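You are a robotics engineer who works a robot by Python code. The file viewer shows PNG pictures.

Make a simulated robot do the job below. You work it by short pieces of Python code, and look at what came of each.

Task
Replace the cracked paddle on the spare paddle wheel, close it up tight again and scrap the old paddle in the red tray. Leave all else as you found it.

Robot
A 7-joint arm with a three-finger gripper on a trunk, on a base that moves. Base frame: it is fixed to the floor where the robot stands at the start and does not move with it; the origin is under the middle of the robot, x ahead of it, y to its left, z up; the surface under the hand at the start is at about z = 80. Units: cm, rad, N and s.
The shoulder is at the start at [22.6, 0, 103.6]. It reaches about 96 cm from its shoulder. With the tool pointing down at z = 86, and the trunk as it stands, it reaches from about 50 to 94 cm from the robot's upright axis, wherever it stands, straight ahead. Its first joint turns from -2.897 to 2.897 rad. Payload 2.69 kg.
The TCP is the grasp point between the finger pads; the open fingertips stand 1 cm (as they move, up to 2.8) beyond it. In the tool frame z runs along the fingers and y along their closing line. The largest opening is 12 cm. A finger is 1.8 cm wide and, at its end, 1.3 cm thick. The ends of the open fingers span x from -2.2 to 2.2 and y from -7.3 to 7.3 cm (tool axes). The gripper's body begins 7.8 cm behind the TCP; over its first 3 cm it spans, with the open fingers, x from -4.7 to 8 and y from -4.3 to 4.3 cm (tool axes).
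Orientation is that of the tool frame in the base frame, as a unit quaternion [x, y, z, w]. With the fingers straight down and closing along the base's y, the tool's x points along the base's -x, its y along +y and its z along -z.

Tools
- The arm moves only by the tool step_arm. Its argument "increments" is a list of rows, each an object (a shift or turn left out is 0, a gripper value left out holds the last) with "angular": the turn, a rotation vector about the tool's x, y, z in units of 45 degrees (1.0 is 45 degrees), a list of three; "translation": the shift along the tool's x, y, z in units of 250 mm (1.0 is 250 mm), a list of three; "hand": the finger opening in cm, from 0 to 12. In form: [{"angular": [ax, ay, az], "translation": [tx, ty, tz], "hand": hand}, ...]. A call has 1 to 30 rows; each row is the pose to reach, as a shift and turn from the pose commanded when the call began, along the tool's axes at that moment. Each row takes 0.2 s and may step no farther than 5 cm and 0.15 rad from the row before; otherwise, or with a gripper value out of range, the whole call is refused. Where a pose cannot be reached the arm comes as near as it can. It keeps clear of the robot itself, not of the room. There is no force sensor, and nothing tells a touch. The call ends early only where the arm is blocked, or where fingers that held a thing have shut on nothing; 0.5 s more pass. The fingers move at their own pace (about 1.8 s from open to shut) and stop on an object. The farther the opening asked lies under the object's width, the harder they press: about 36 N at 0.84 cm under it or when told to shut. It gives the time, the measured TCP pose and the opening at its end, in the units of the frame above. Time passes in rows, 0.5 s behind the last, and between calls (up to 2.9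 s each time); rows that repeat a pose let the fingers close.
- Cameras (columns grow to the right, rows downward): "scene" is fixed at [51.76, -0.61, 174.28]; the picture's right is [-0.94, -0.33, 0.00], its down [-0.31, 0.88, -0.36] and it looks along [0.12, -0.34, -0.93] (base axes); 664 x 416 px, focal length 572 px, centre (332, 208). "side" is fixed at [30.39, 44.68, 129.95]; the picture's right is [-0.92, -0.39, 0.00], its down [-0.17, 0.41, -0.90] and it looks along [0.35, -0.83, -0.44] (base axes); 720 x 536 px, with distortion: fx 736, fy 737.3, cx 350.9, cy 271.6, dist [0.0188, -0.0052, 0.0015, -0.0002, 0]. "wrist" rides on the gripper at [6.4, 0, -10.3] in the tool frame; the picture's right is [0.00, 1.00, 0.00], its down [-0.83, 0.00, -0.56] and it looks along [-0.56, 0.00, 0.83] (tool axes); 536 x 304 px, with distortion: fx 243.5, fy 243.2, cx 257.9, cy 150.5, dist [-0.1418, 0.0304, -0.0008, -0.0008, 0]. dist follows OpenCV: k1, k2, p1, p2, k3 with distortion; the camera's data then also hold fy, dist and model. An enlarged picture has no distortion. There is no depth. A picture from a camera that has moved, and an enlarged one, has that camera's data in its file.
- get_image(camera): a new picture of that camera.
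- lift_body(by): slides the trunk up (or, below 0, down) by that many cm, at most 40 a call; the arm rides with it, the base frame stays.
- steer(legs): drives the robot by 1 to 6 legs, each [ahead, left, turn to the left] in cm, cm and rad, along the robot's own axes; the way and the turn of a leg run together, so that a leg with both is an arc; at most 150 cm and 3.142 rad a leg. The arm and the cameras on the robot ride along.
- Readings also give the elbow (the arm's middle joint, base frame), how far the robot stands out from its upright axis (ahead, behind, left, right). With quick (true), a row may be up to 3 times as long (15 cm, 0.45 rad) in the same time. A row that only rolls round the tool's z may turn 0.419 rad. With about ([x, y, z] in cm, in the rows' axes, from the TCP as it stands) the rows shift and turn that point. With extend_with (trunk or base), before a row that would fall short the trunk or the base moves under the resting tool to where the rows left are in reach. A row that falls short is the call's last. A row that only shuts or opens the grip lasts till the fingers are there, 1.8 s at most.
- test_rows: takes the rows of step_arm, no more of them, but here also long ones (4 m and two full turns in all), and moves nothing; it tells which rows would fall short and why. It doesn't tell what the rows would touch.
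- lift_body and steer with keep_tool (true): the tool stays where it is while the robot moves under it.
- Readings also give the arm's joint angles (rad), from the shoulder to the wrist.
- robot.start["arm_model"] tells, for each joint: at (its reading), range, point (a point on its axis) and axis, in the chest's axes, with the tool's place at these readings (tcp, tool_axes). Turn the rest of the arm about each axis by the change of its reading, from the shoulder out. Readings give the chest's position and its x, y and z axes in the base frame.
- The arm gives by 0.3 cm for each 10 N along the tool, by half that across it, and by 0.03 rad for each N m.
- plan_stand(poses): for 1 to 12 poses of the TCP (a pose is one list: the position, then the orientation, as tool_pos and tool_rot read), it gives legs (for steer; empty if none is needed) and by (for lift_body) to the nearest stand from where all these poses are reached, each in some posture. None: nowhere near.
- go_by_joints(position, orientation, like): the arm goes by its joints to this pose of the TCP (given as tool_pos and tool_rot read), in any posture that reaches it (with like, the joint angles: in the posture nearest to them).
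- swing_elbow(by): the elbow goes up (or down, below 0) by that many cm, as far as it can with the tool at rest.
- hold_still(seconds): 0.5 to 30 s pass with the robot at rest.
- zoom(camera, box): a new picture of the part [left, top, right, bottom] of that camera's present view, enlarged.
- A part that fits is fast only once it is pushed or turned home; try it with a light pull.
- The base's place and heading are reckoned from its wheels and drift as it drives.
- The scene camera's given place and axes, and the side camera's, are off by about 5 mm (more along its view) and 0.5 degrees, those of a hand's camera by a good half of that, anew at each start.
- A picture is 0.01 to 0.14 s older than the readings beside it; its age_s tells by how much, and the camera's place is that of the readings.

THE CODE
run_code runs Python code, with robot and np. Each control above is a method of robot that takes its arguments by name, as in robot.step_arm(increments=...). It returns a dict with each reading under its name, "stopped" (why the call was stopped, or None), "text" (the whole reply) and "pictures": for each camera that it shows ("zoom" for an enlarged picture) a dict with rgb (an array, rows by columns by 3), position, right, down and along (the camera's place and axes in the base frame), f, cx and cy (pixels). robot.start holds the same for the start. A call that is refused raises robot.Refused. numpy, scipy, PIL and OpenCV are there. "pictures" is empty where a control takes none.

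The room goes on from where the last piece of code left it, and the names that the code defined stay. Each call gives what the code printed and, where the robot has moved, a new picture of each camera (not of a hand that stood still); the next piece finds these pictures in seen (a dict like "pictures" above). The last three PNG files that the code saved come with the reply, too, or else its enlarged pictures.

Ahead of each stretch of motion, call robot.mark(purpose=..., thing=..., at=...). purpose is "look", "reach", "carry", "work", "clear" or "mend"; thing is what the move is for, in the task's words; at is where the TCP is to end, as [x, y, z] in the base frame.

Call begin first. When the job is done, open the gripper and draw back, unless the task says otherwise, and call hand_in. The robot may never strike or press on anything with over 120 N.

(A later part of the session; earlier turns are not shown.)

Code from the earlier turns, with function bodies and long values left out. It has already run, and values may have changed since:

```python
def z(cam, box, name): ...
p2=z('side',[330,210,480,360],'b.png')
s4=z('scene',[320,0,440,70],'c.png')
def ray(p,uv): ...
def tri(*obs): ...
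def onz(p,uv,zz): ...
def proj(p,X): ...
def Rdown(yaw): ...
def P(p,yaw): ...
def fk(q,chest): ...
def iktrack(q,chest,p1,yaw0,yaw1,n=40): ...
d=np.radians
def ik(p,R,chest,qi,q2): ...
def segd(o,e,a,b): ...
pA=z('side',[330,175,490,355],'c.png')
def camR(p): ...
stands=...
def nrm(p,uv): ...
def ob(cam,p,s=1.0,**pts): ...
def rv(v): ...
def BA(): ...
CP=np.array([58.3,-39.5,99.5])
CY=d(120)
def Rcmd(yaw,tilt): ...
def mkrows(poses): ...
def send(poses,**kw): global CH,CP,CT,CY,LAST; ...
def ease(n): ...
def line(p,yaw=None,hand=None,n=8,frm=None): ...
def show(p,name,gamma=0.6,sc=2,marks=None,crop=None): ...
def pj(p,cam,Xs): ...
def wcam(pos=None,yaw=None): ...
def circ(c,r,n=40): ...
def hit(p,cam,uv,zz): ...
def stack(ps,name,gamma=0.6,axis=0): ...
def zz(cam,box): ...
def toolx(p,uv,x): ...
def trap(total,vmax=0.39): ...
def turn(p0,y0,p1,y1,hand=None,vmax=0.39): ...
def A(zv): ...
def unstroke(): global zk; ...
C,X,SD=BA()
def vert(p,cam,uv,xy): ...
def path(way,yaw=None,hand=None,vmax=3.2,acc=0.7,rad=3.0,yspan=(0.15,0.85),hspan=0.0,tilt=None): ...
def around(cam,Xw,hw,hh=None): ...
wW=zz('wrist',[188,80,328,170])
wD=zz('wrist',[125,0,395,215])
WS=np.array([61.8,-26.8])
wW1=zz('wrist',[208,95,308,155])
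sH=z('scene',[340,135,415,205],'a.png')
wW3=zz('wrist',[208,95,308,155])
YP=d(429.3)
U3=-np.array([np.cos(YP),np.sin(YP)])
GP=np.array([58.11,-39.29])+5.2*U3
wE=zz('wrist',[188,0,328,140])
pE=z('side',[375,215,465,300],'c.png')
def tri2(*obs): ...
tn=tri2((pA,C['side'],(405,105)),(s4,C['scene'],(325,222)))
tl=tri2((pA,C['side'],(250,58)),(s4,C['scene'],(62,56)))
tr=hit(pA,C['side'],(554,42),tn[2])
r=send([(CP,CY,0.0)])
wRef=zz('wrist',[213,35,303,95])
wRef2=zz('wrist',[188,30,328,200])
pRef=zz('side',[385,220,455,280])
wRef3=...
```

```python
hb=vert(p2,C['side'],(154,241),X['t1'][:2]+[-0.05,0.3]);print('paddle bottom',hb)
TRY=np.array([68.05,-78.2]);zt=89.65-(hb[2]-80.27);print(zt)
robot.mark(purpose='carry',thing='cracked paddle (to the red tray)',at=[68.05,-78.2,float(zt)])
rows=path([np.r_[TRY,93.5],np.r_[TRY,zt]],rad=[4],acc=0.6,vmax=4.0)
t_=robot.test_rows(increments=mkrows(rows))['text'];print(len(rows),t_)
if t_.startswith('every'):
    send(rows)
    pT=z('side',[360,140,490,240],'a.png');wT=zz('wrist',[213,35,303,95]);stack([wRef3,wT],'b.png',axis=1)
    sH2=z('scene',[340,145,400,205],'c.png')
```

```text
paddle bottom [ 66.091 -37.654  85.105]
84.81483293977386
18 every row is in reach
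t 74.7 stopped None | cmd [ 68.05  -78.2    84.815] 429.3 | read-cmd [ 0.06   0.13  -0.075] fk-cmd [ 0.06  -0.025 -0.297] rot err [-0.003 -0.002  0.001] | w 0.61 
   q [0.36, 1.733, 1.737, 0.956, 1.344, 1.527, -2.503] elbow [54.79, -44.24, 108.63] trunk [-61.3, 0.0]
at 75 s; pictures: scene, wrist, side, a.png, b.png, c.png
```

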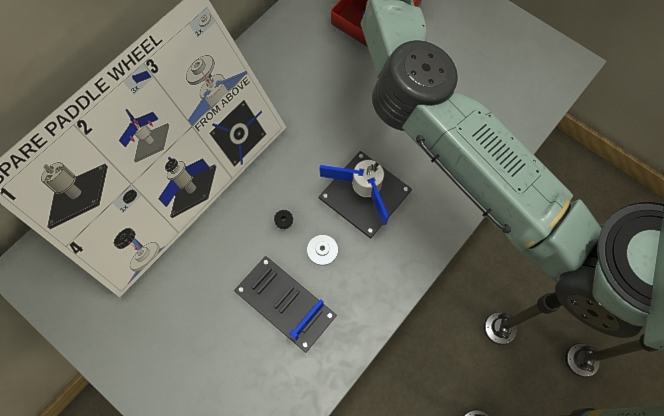

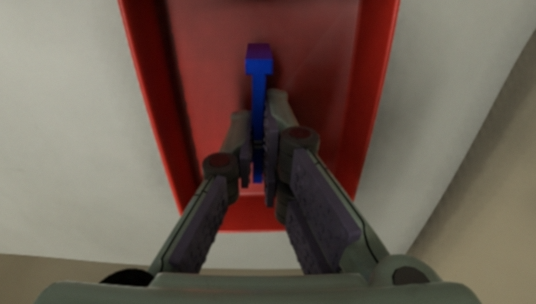

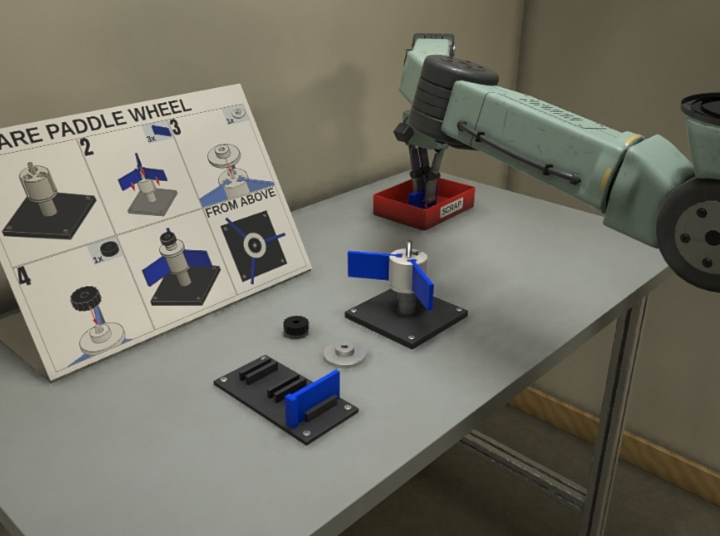

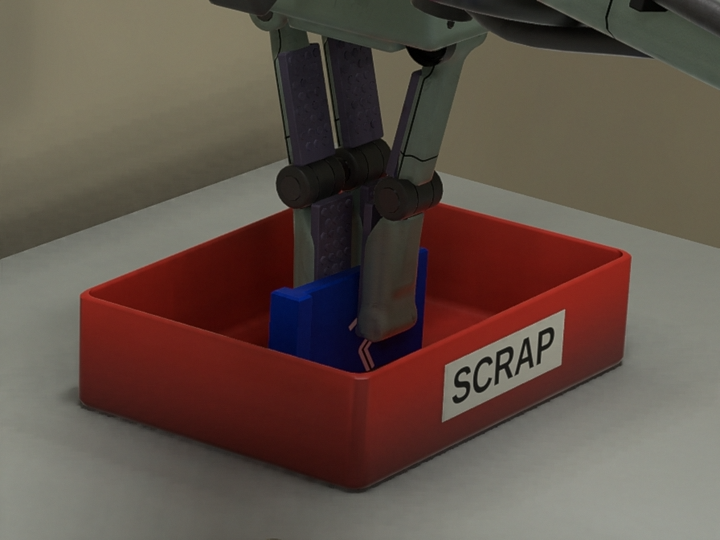

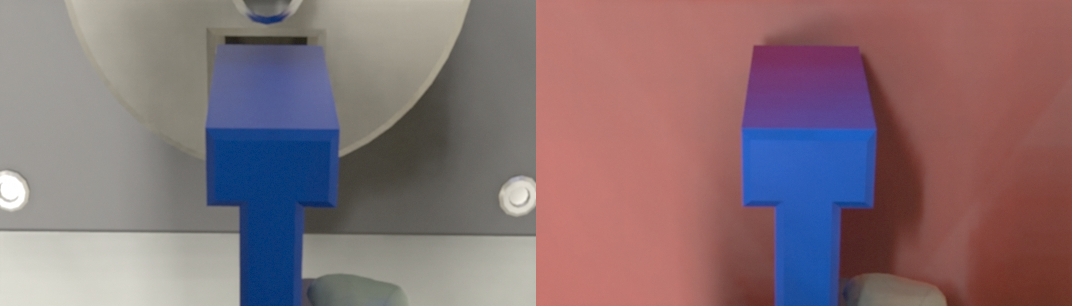

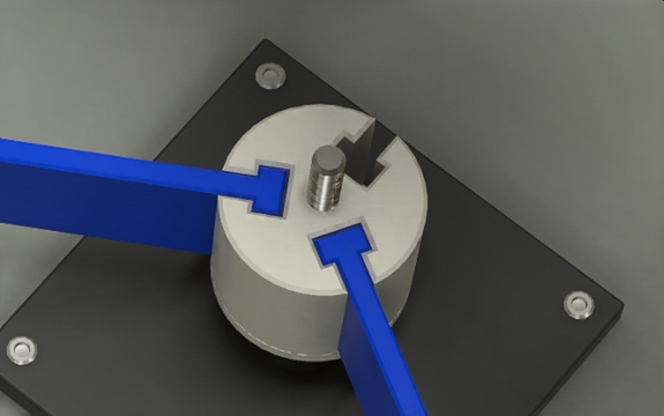

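```python
C,X,SD=BA()
for k in ('knob','stud','t3','nh','nt','r1'): print(k,X[k],SD[k])
camE=wcam(np.r_[GP,89.65],YP)
hd=hit(wRef3,camE,(272,168),X['t3'][2]);off=Rdown(YP).inv().apply(hd-np.r_[GP,89.65]);print('head in tool',off)
GN=X['nh']-Rdown(YP).apply(off);print('grip new',GN,np.degrees(np.arctan2(*(X['nh']-X['nt'])[1::-1])))
robot.mark(purpose='clear',thing='cracked paddle',at=list(map(float,CP)))
send([(CP-[0,0,0.08],CY,None),(CP-[0,0,0.08],CY,2.8)])
robot.mark(purpose='reach',thing='new paddle',at=list(map(float,GN)))
rows=path([np.r_[TRY,98],np.r_[GN[:2],98],GN],rad=[9,8],acc=0.7,vmax=4.8)
t_=robot.test_rows(increments=mkrows(rows))['text'];print(len(rows),t_)
if t_.startswith('every'):
    send(rows)
    wN=zz('wrist',[213,35,303,95]);stack([wRef3,wN],'a.png',axis=1)
    wN2=zz('wrist',[188,30,328,200]);show(wN2,'b.png')
    pN=around('side',GN-[0,0,1],60);show(pN,'c.png',sc=1)
```

```text
cost 25.220911037631225 n 260 bad [('0', 'crack', array([-1., -2.]))]
scene [-0.015  0.189 -0.614 -0.     0.008  0.002] side [-0.094  0.069  0.681  0.002 -0.002  0.001] 
mount [ 0.431 -0.028  0.077 -0.004  0.003 -0.003 -0.013 -0.002] [0.049 0.04  0.096 0.002 0.002 0.002 0.075 0.037]
0 [ 0.135  0.242 -0.03   0.001 -0.     0.003]
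A [-0.024 -0.009  0.008 -0.001 -0.    -0.001]
B [ 0.026  0.02   0.011  0.    -0.    -0.001]
C [-0.018 -0.019 -0.02  -0.001  0.001  0.   ]
D [-0.009  0.001  0.018  0.     0.001  0.   ]
E [ 0.013 -0.006 -0.024 -0.     0.     0.001]
knob [ 58.112 -39.26   92.237] [0.035 0.048 0.112]
stud [ 58.112 -39.272  91.234] [0.034 0.049 0.113]
t3 [ 55.173 -46.867  88.876] [0.042 0.068 0.118]
nh [ 61.158 -11.362  84.284] [0.084 0.122 0.141]
nt [ 58.735 -17.784  84.279] [0.069 0.103 0.141]
r1 [ 72.469 -15.817  80.716] [0.104 0.11  0.147]
head in tool [3.914 0.037 0.774]
grip new [ 59.74  -15.009  85.057] 69.32659403920768
t 75.6 stopped None | cmd [ 68.05  -78.2    84.735] 429.3 | read-cmd [0.06  0.13  0.005] fk-cmd [ 0.06  -0.025 -0.217] rot err [-0.003 -0.002  0.001] | w 2.81 
   q [0.36, 1.733, 1.737, 0.956, 1.344, 1.527, -2.503] elbow [54.79, -44.24, 108.63] trunk [-61.3, 0.0]
25 every row is in reach
t 81.0 stopped None | cmd [ 59.74  -15.009  85.057] 429.3 | read-cmd [0.11  0.149 0.053] fk-cmd [ 0.063 -0.076 -0.1  ] rot err [-0.002 -0.001  0.001] | w 2.81 
   q [-1.44, 1.669, 1.48, 2.166, 1.438, 1.59, -1.936] elbow [30.58, 6.29, 107.16] trunk [-61.3, 0.0]
at 81 s; pictures: scene, wrist, side, a.png, b.png, c.png
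```

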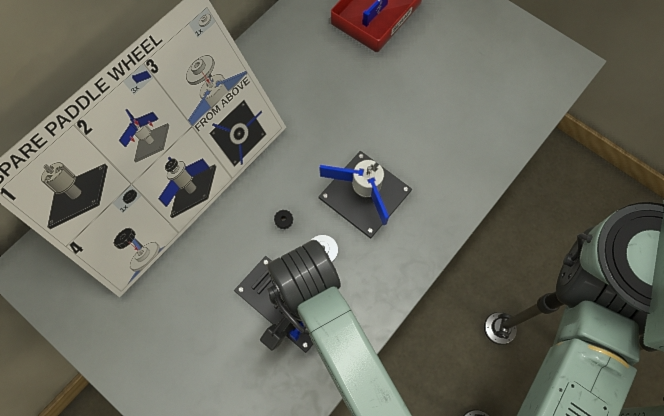

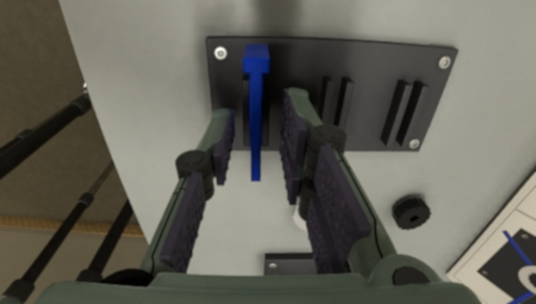

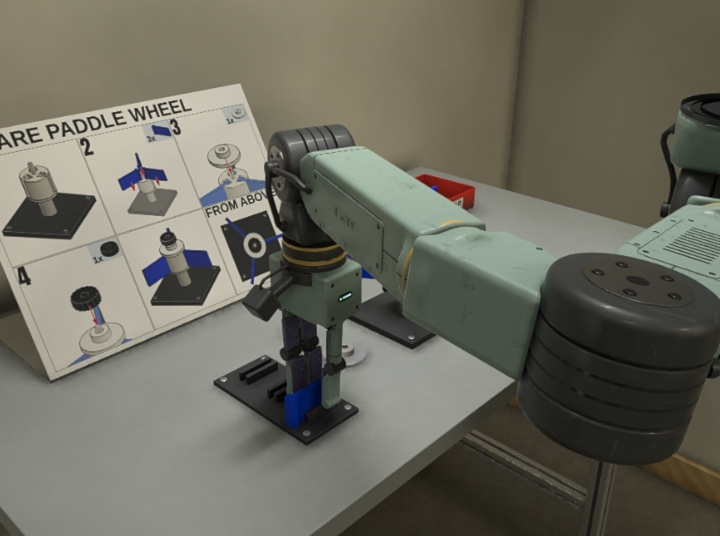

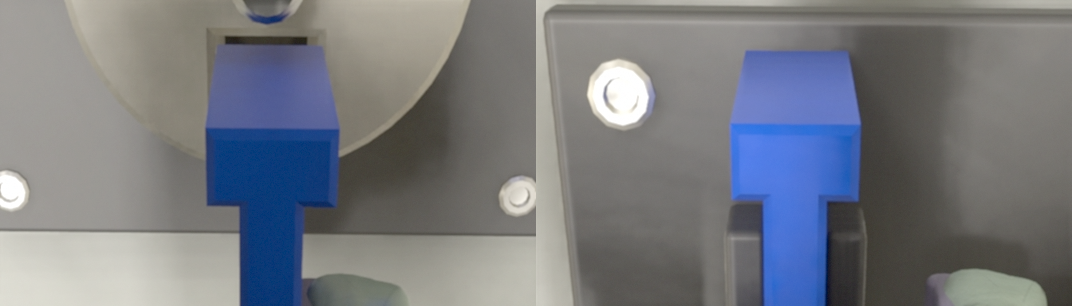

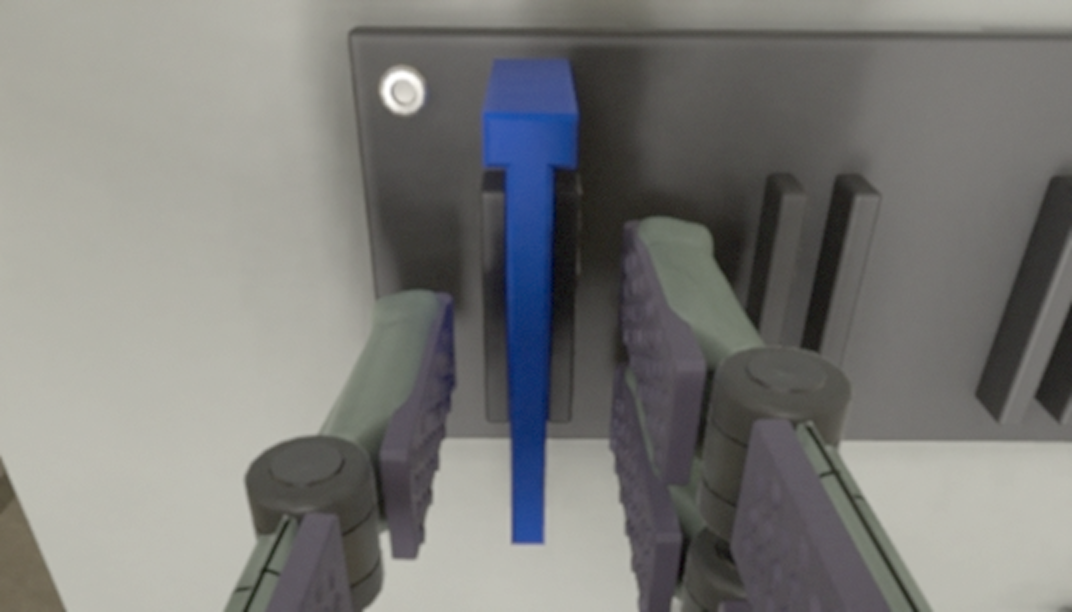

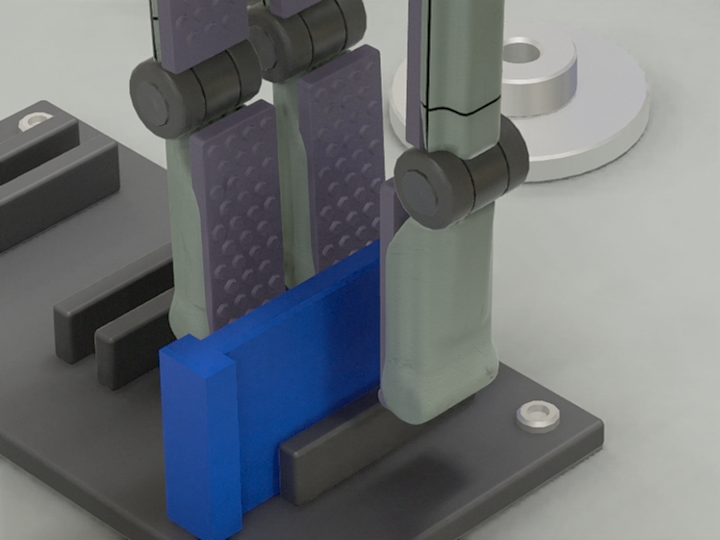

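```python
stands['N']=(CP.copy(),Rdown(CY).as_matrix(),[.04]*3,[.002]*3)
wN3=zz('wrist',[195,20,475,190])
ob('N',wN2,0.7,r3=(201.3,45),nt=(264,271));ob('N',wN,1.2,nh=(259.5,162.5));ob('N',seen['wrist'],0.7,r1=(444.5,62.5),r2=(414.3,143.5))
GN2=CP+Rdown(YP).apply([0,-0.09,0.12])
robot.mark(purpose='carry',thing='new paddle (into the empty slot)',at=[float(GP[0]),float(GP[1]),89.7])
r=send([(GN2,CY,2.0),(GN2,CY,0.0)])
wN4=zz('wrist',[213,35,303,95])
if 0.3<r['gripper_width']<0.9:
    rows=path([np.r_[GN2[:2],98.3],np.r_[GP,98.3],np.r_[GP,94.1]],rad=[8,2.0],acc=0.5,vmax=3.6)
    print(len(rows));send(rows)
    wN5=zz('wrist',[213,35,303,95]);stack([wN4,wN5],'a.png',axis=1)
    wN6=zz('wrist',[198,0,318,90]);show(wN6,'b.png')
    pN2=z('side',[375,205,465,290],'c.png')
```

```text
t 82.0 stopped None | cmd [ 59.655 -14.978  84.937] 429.3 | read-cmd [-0.125  0.108  0.023] fk-cmd [ 0.031 -0.024 -0.101] rot err [-0.002 -0.001  0.001] | w 0.6 
   q [-1.445, 1.667, 1.482, 2.169, 1.44, 1.588, -1.934] elbow [30.64, 6.04, 107.13] trunk [-61.3, 0.0]
20
t 86.3 stopped None | cmd [ 56.272 -44.154  94.1  ] 429.3 | read-cmd [0.008 0.084 0.04 ] fk-cmd [ 0.034 -0.049 -0.219] rot err [ 0.001  0.003 -0.003] | w 0.6 
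   q [-0.733, 1.897, 1.325, 2.18, 1.164, 1.576, -2.693] elbow [50.03, -8.49, 115.71] trunk [-61.3, 0.0]
at 86 s; pictures: scene, wrist, side, a.png, b.png, c.png
```

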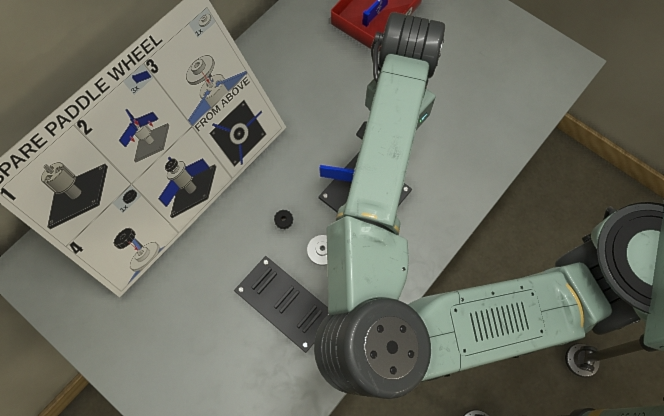

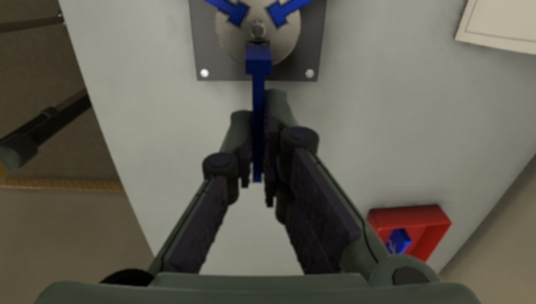

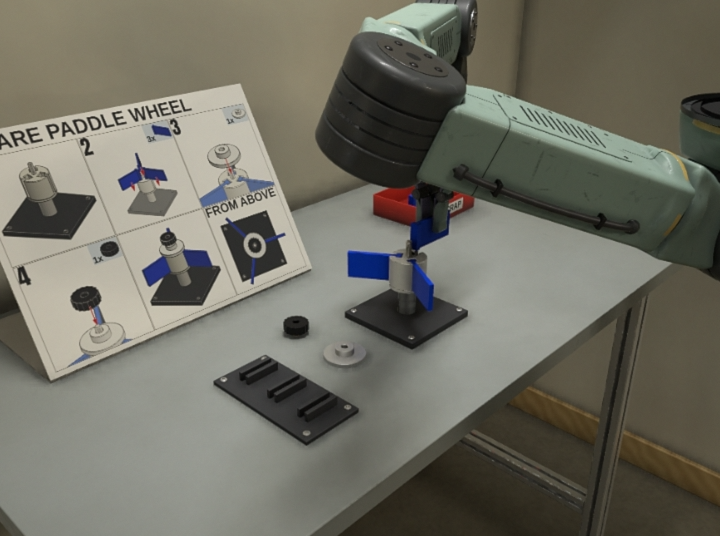

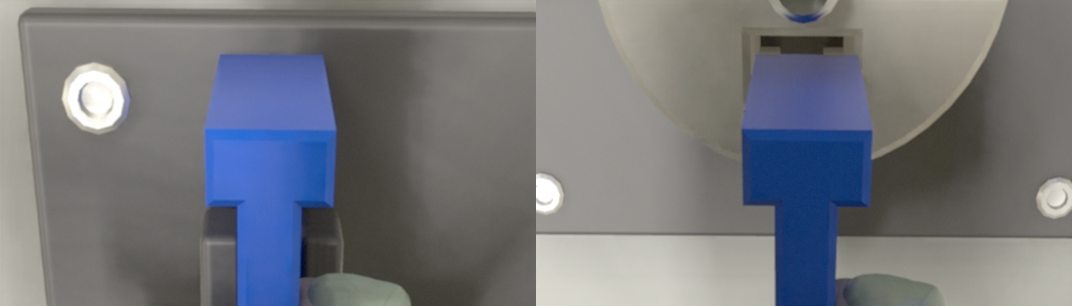

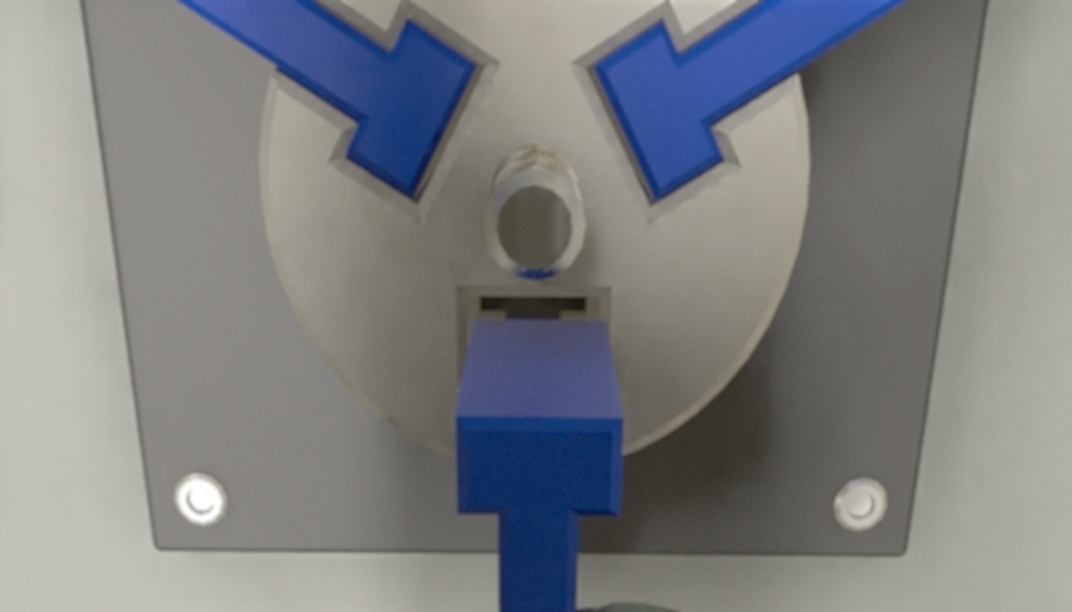

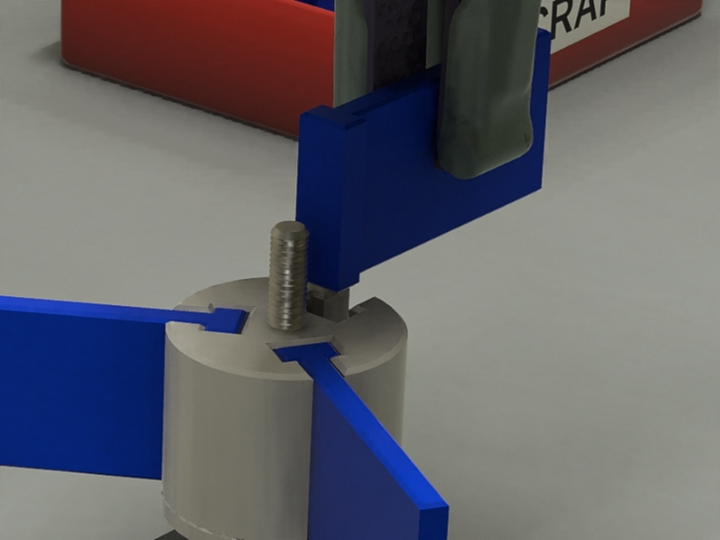

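```python
stands['F']=(CP.copy(),Rdown(CY).as_matrix(),[.04]*3,[.002]*3)
ob('F',wN6,0.7,sC=(100,249.3),sD=(430,251.7),cC=(77,275),cD=(453.5,277.5),stud=(267,112.3))
C,X,SD=BA();print(X['stud'],X['knob'])
zh=X['stud'][2]-2.25
camF=C['F'];pT_,RT_=C['TF']
def tl_(Xw): return RT_.T@(Xw-pT_)
print('hub top from side',vert(pN2,C['side'],(287,324),X['stud'][:2]))
for zh in (88.95,89.05):
    a=hit(wN6,camF,(228.3,143.2),zh);b=hit(wN6,camF,(305.3,143.5),zh)
    print('slot chamfer back corners',tl_(a),tl_(b))
    e=[hit(wRef,C['E'],uv,zh) for uv in [(187,112),(351,113),(190,220),(348,221)]]
    print(' from E',[tl_(v) for v in e])
print('stud',tl_(X['stud']))
bl=tri2((wN6,camF,(235.8,160)),(pN2,C['side'],(339,292)));br=hit(wN6,camF,(303.3,160.3),bl[2])
print('head bottom',tl_(bl),tl_(br),bl)
t1_=tri2((wN6,camF,(228.5,208.5)),(pN2,C['side'],(346,125)));t2_=hit(wN6,camF,(311,209),t1_[2]);t3_=hit(wN6,camF,(229,256.5),t1_[2]);t4_=hit(wN6,camF,(309.7,257.3),t1_[2])
print('head top',tl_(t1_),tl_(t2_),tl_(t3_),tl_(t4_),t1_)
wN7=zz('wrist',[228,130,288,195]);show(wN7,'a.png')
wN8=zz('wrist',[228,30,288,64]);show(wN8,'b.png')
pN3=zz('side',[395,235,435,265]);show(pN3,'c.png',sc=1)
```

```text
cost 35.12225322562726 n 292 bad []
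scene [-0.005  0.265 -0.868 -0.     0.008 -0.001] side [ 0.094  0.323  0.399  0.004 -0.004 -0.002] 
mount [ 0.458 -0.059  0.025 -0.004  0.005 -0.006 -0.009  0.021] [0.047 0.04  0.094 0.002 0.002 0.002 0.074 0.037]
0 [ 0.095  0.159 -0.023  0.     0.     0.003]
A [-0.03  -0.007  0.009 -0.001 -0.    -0.001]
B [ 0.015  0.027  0.004  0.     0.    -0.001]
C [-0.035 -0.018 -0.024 -0.001  0.001  0.001]
D [-0.027  0.01  -0.001 -0.     0.001  0.   ]
E [ 0.007 -0.012 -0.025 -0.001  0.001  0.001]
N [ 0.05  -0.004  0.051 -0.    -0.002  0.001]
F [ 0.006 -0.009 -0.016  0.001 -0.001  0.   ]
[ 58.095 -39.247  91.222] [ 58.096 -39.247  92.22 ]
hub top from side [ 58.072 -39.255  89.02 ]
slot chamfer back corners [ 4.432 -0.76   5.139] [4.438 0.695 5.14 ]
 from E [array([ 4.435, -0.75 ,  5.139]), array([4.44 , 0.717, 5.14 ]), array([ 3.467, -0.751,  5.138]), array([3.471, 0.737, 5.138])]
slot chamfer back corners [ 4.448 -0.755  5.039] [4.454 0.69  5.04 ]
 from E [array([ 4.458, -0.744,  5.039]), array([4.462, 0.71 , 5.04 ]), array([ 3.499, -0.744,  5.038]), array([3.502, 0.73 , 5.038])]
stud [ 5.238 -0.037  2.869]
head bottom [ 4.248 -0.605  4.491] [4.258 0.637 4.491] [ 57.217 -39.971  89.598]
head top [ 4.257 -0.59   0.777] [4.272 0.593 0.777] [ 3.594 -0.583  0.776] [3.591 0.602 0.777] [ 57.23  -39.972  93.312]
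at 86 s; pictures: a.png, b.png, c.png
```

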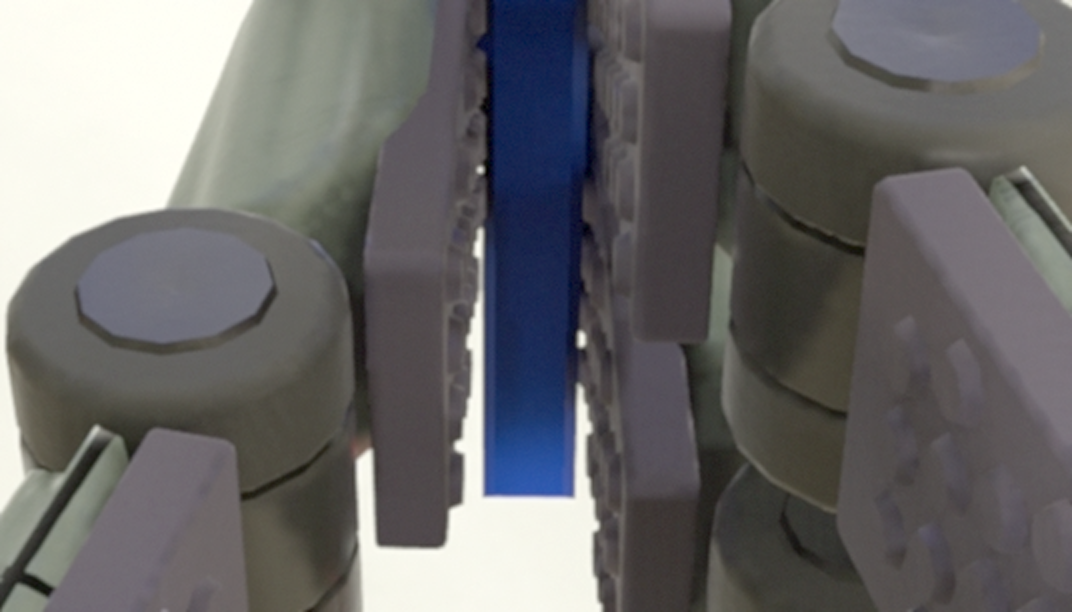

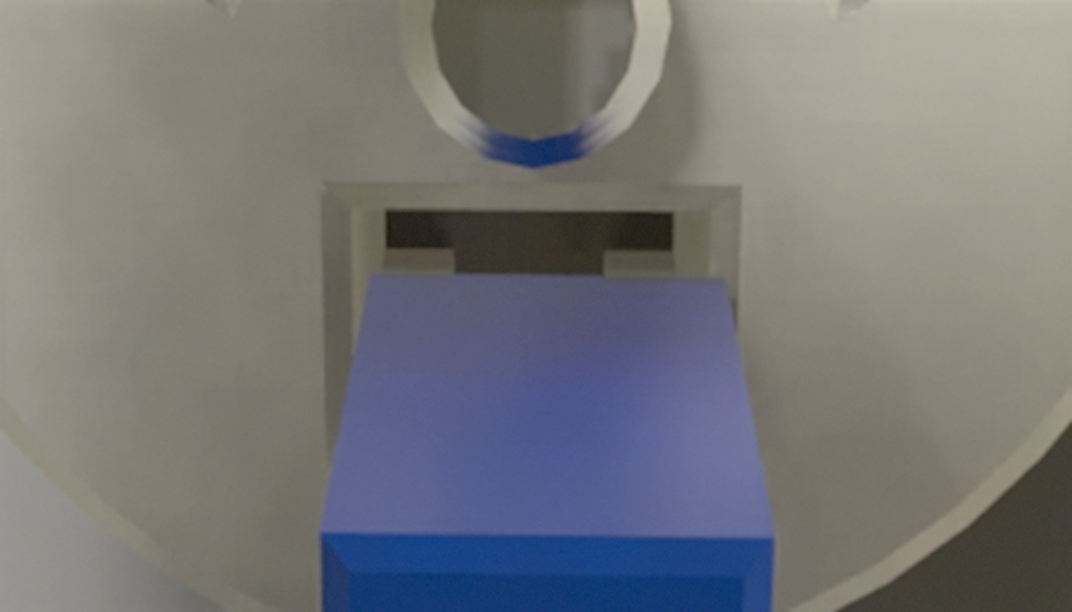

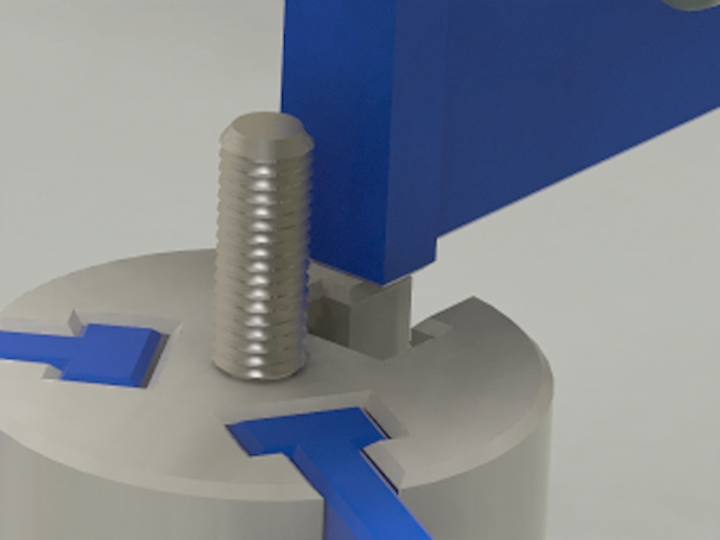

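```python
GI=(CP+Rdown(YP).apply([0.05,-0.045,0]))[:2];print(GI)
robot.mark(purpose='work',thing='new paddle (slide into the slot)',at=[float(GI[0]),float(GI[1]),89.65])
send([(np.r_[GI,v],CY,None) for v in (94.0,93.8,93.6,93.4,93.15,92.9,92.7)])
wN9=zz('wrist',[213,35,303,95]);stack([wN5,wN9],'a.png',axis=1)
pN4=z('side',[375,205,465,290],'c.png')
```

```text
[ 56.248 -44.092]
t 88.0 stopped None | cmd [ 56.248 -44.092  92.7  ] 429.3 | read-cmd [-0.048  0.032  0.   ] fk-cmd [ 0.039  0.024 -0.191] rot err [ 0.001 -0.002  0.001] | w 0.6 
   q [-0.737, 1.885, 1.354, 2.199, 1.192, 1.553, -2.698] elbow [49.96, -8.53, 115.46] trunk [-61.3, 0.0]
at 88 s; pictures: scene, wrist, side, a.png, c.png
```

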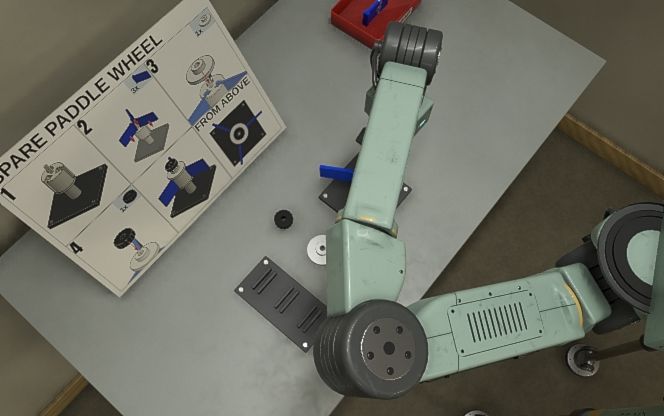

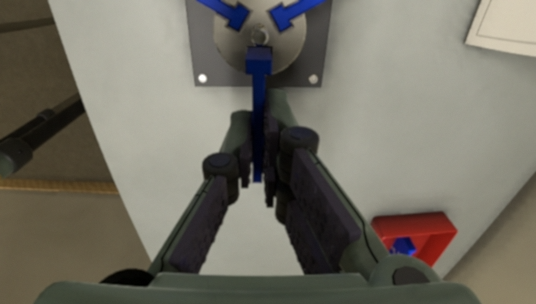

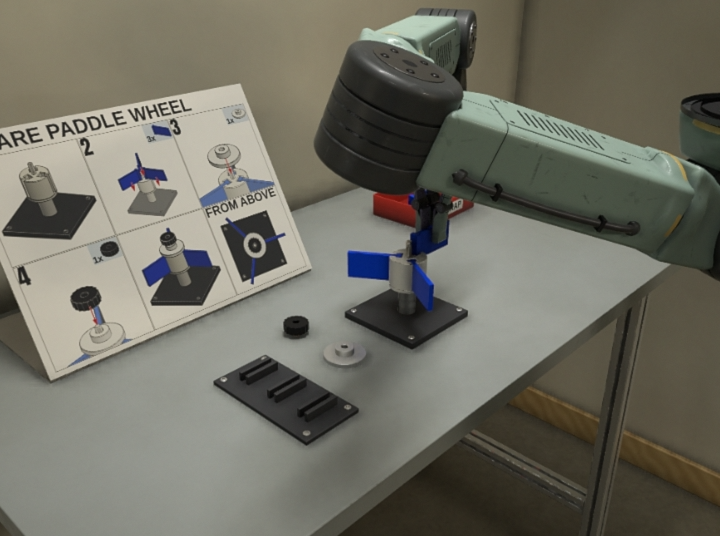

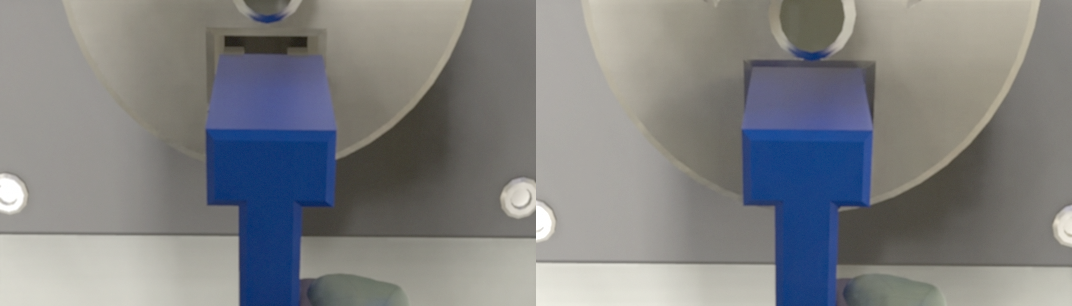

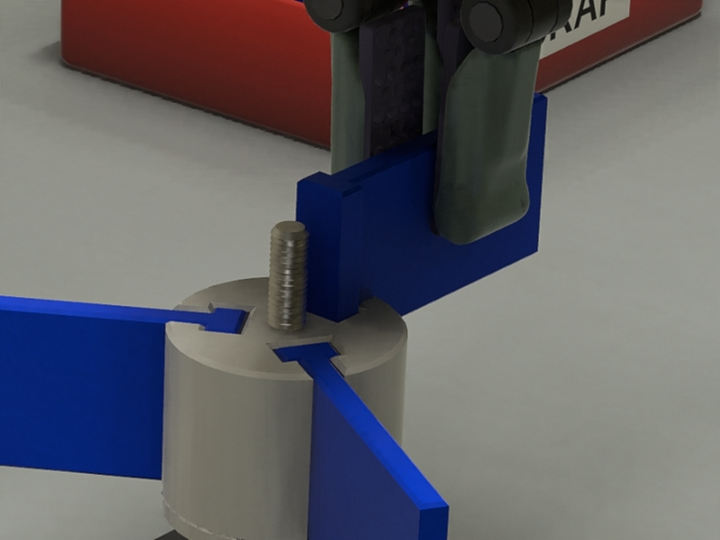

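```python
send(line(np.r_[GI+[0.012,-0.005],89.62],n=8))
wN10=zz('wrist',[213,35,303,95]);stack([wRef,wN10],'a.png',axis=1)
pN5=zz('side',[385,220,455,280]);stack([pRef,pN5],'c.png',axis=1)
```

```text
t 89.8 stopped None | cmd [ 56.26  -44.097  89.62 ] 429.3 | read-cmd [0.12  0.017 0.17 ] fk-cmd [ 0.061 -0.    -0.041] rot err [ 0.001 -0.002  0.001] | w 0.6 
   q [-0.728, 1.861, 1.424, 2.224, 1.253, 1.51, -2.712] elbow [50.68, -8.26, 114.51] trunk [-61.3, 0.0]
at 90 s; pictures: scene, wrist, side, a.png, c.png
```

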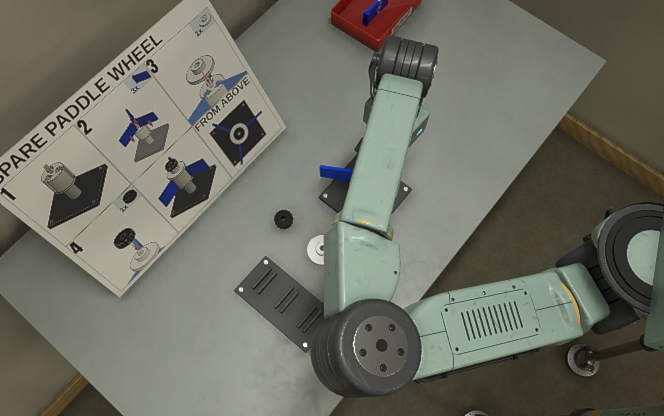

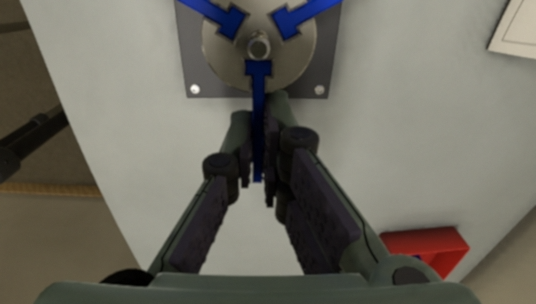

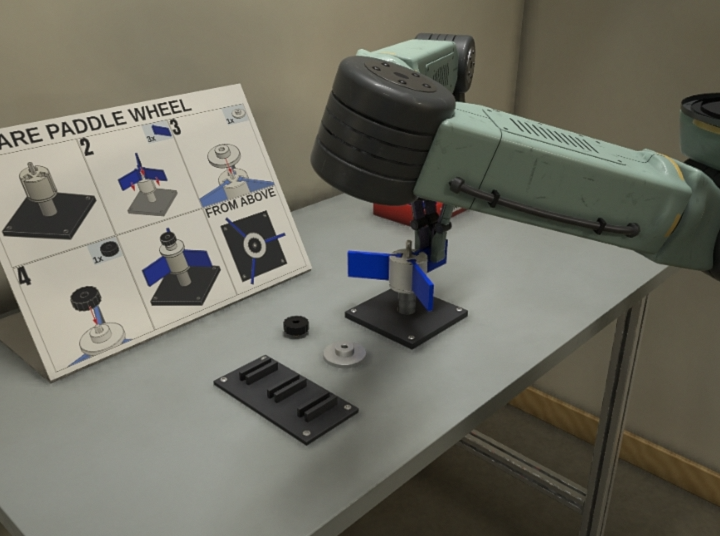

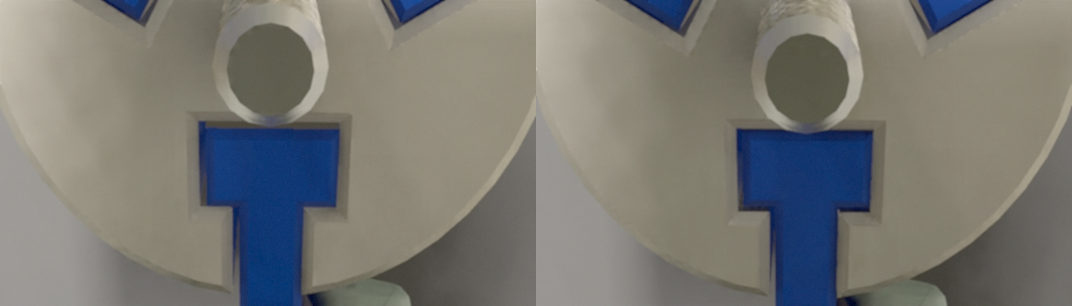

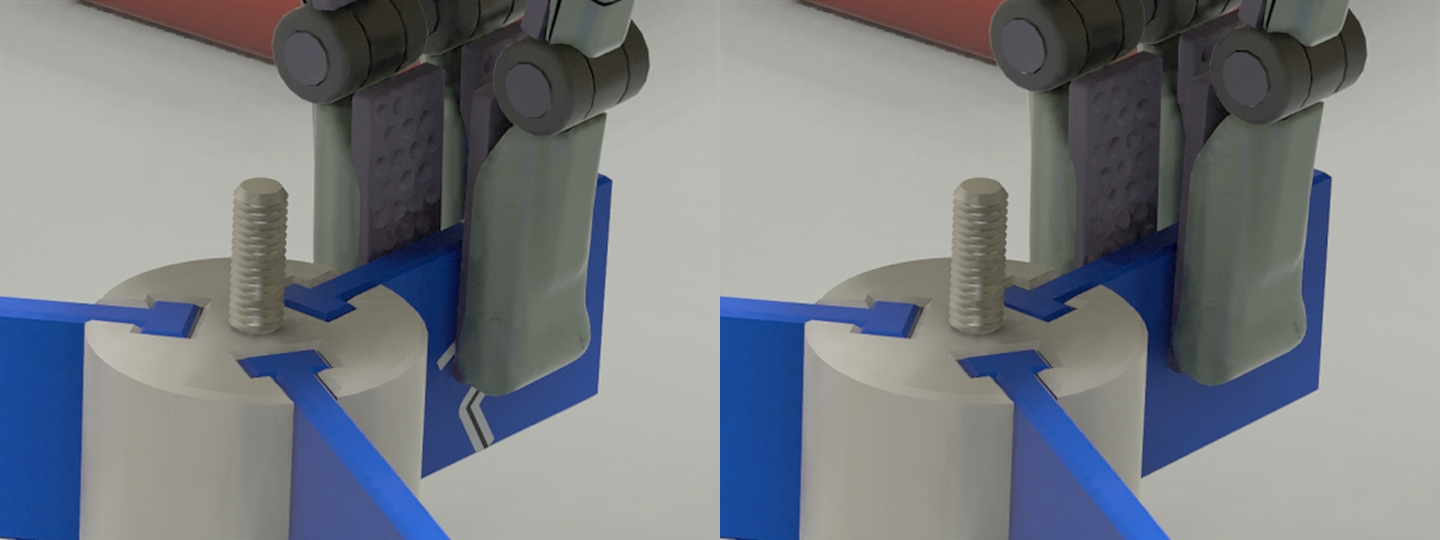

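```python
robot.mark(purpose='clear',thing='new paddle',at=list(map(float,CP)))
send([(CP+[0,0,0.1],CY,3.4),(CP+[0,0,0.1],CY,3.4)])
robot.mark(purpose='reach',thing='cap of the paddle wheel',at=[61.8,-26.8,83.64])
send(path([np.r_[CP[:2],97],np.r_[WS,96.5],np.r_[WS,83.64]],yaw=d(431),rad=[2.5,4],acc=0.55))
wW4=zz('wrist',[208,95,308,155]);stack([wW1,wW3,wW4],'a.png',axis=1)
pk=around('side',np.r_[WS,82],50);show(pk,'b.png',sc=1)
sH3=z('scene',[340,135,415,205],'c.png')
```

```text
t 90.6 stopped None | cmd [ 56.26  -44.097  89.72 ] 429.3 | read-cmd [ 0.12  -0.023 -0.07 ] fk-cmd [ 0.066 -0.003 -0.217] rot err [ 0.001 -0.002  0.001] | w 3.41 
   q [-0.728, 1.861, 1.426, 2.225, 1.255, 1.508, -2.714] elbow [50.68, -8.26, 114.51] trunk [-61.3, 0.0]
t 94.4 stopped None | cmd [ 61.8  -26.8   83.64] 431.0 | read-cmd [-0.07  0.14  0.01] fk-cmd [-0.072 -0.051 -0.113] rot err [-0.001  0.002 -0.004] | w 3.41 
   q [-1.143, 1.639, 1.503, 2.187, 1.475, 1.587, -2.276] elbow [40.41, 2.68, 106.19] trunk [-61.3, 0.0]
at 94 s; pictures: scene, wrist, side, a.png, b.png, c.png
```

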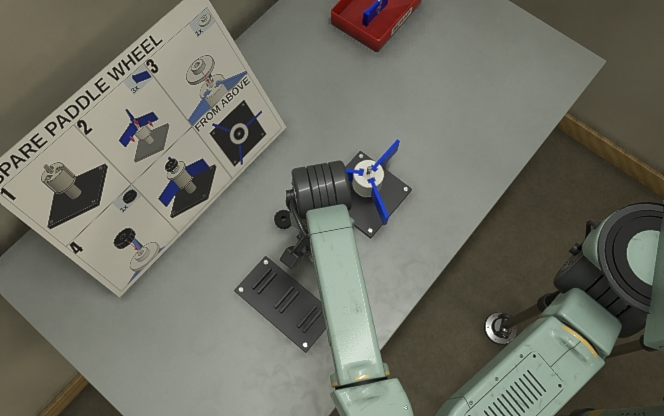

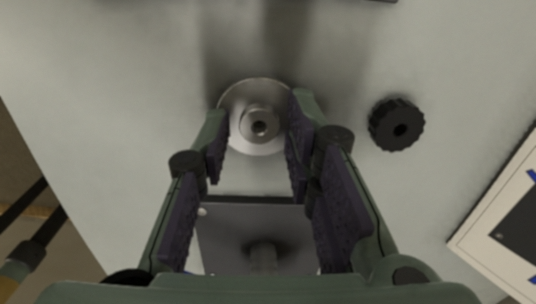

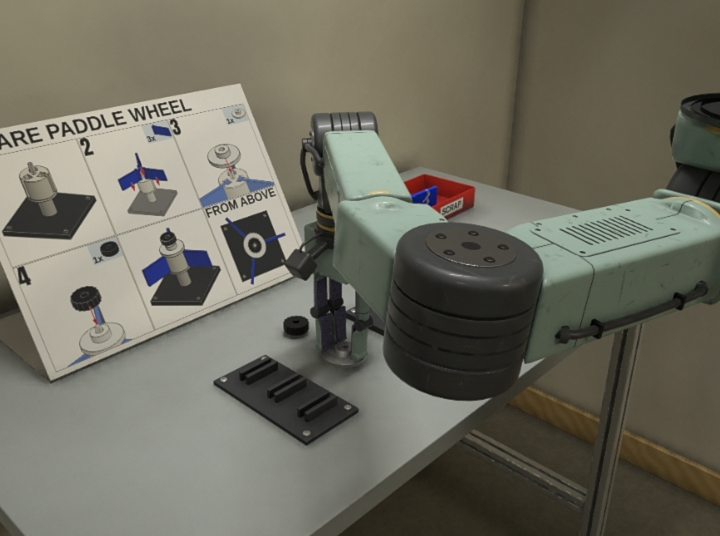

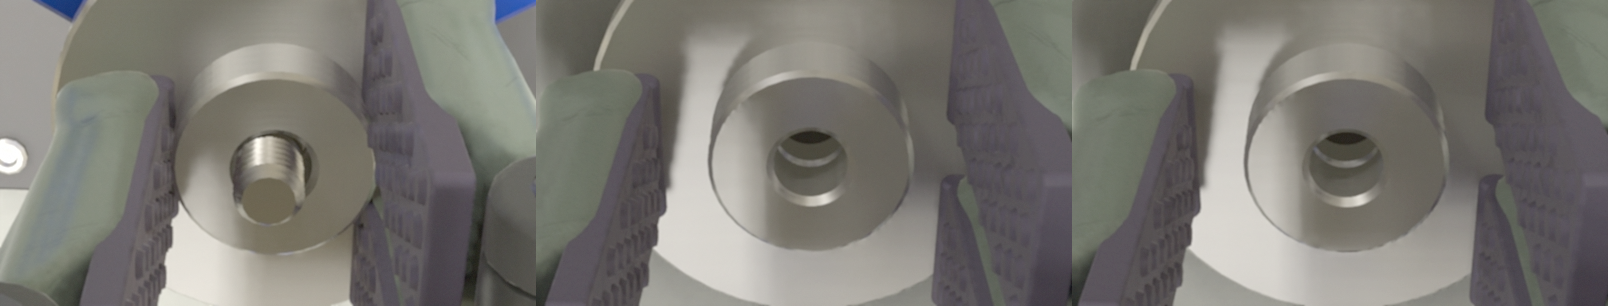

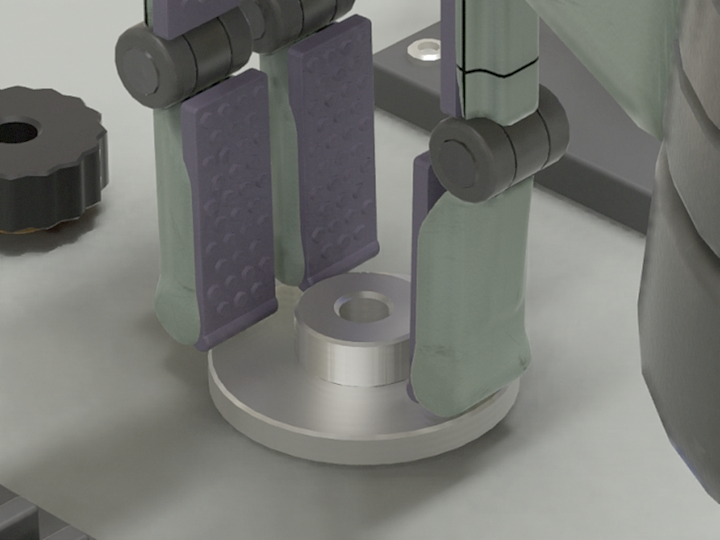

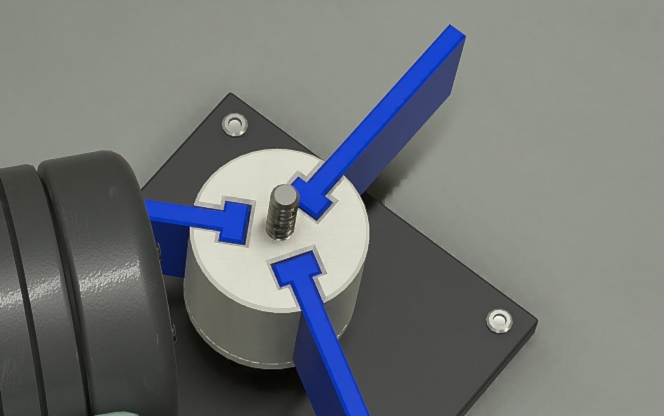

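```python
AW=np.array([58.07,-39.265])
robot.mark(purpose='carry',thing='cap (back onto the stud)',at=[58.07,-39.265,92.55])
r=send([(CP,CY,0.0)])
if 2.0<r['gripper_width']<2.6:
    send(path([np.r_[WS,97.3],np.r_[AW,97.3],np.r_[AW,95.25]],rad=[4.5,1.3],acc=0.45))
    wW5=zz('wrist',[208,95,308,155]);stack([wW1,wW5],'a.png',axis=1)
    pW2=zz('side',[375,205,445,270])
    st=X['stud']
    show(pW2,'b.png',sc=1.5,marks=[(pj(pW2,C['side'],circ(np.r_[st[:2],95.25-3.68],2.7)),(255,0,0)),(pj(pW2,C['side'],circ(np.r_[st[:2],95.25-2.2],1.2)),(0,255,0))])
    wW6=zz('wrist',[170,0,346,110]);show(wW6,'c.png',marks=[(pj(wW6,wcam(),[X[k] for k in ('sA','sB','cA','cB','t1','t2')]),(255,0,0)),(pj(wW6,wcam(),circ(np.r_[st[:2],95.25-3.68],2.7)),(0,255,0))])
```

```text
t 95.4 stopped None | cmd [ 61.8  -26.8   83.64] 431.0 | read-cmd [-0.08  0.15 -0.01] fk-cmd [-0.032 -0.027 -0.113] rot err [ 0.     0.    -0.004] | w 2.26 
   q [-1.143, 1.639, 1.503, 2.187, 1.477, 1.587, -2.276] elbow [40.41, 2.68, 106.19] trunk [-61.3, 0.0]
t 99.1 stopped None | cmd [ 58.07  -39.265  95.25 ] 431.0 | read-cmd [-0.04   0.115  0.03 ] fk-cmd [-0.045  0.071 -0.269] rot err [-0.001  0.002 -0.004] | w 2.26 
   q [-0.869, 1.871, 1.283, 2.171, 1.161, 1.627, -2.588] elbow [47.0, -4.57, 115.14] trunk [-61.3, 0.0]
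at 99 s; pictures: scene, wrist, side, a.png, b.png, c.png
```

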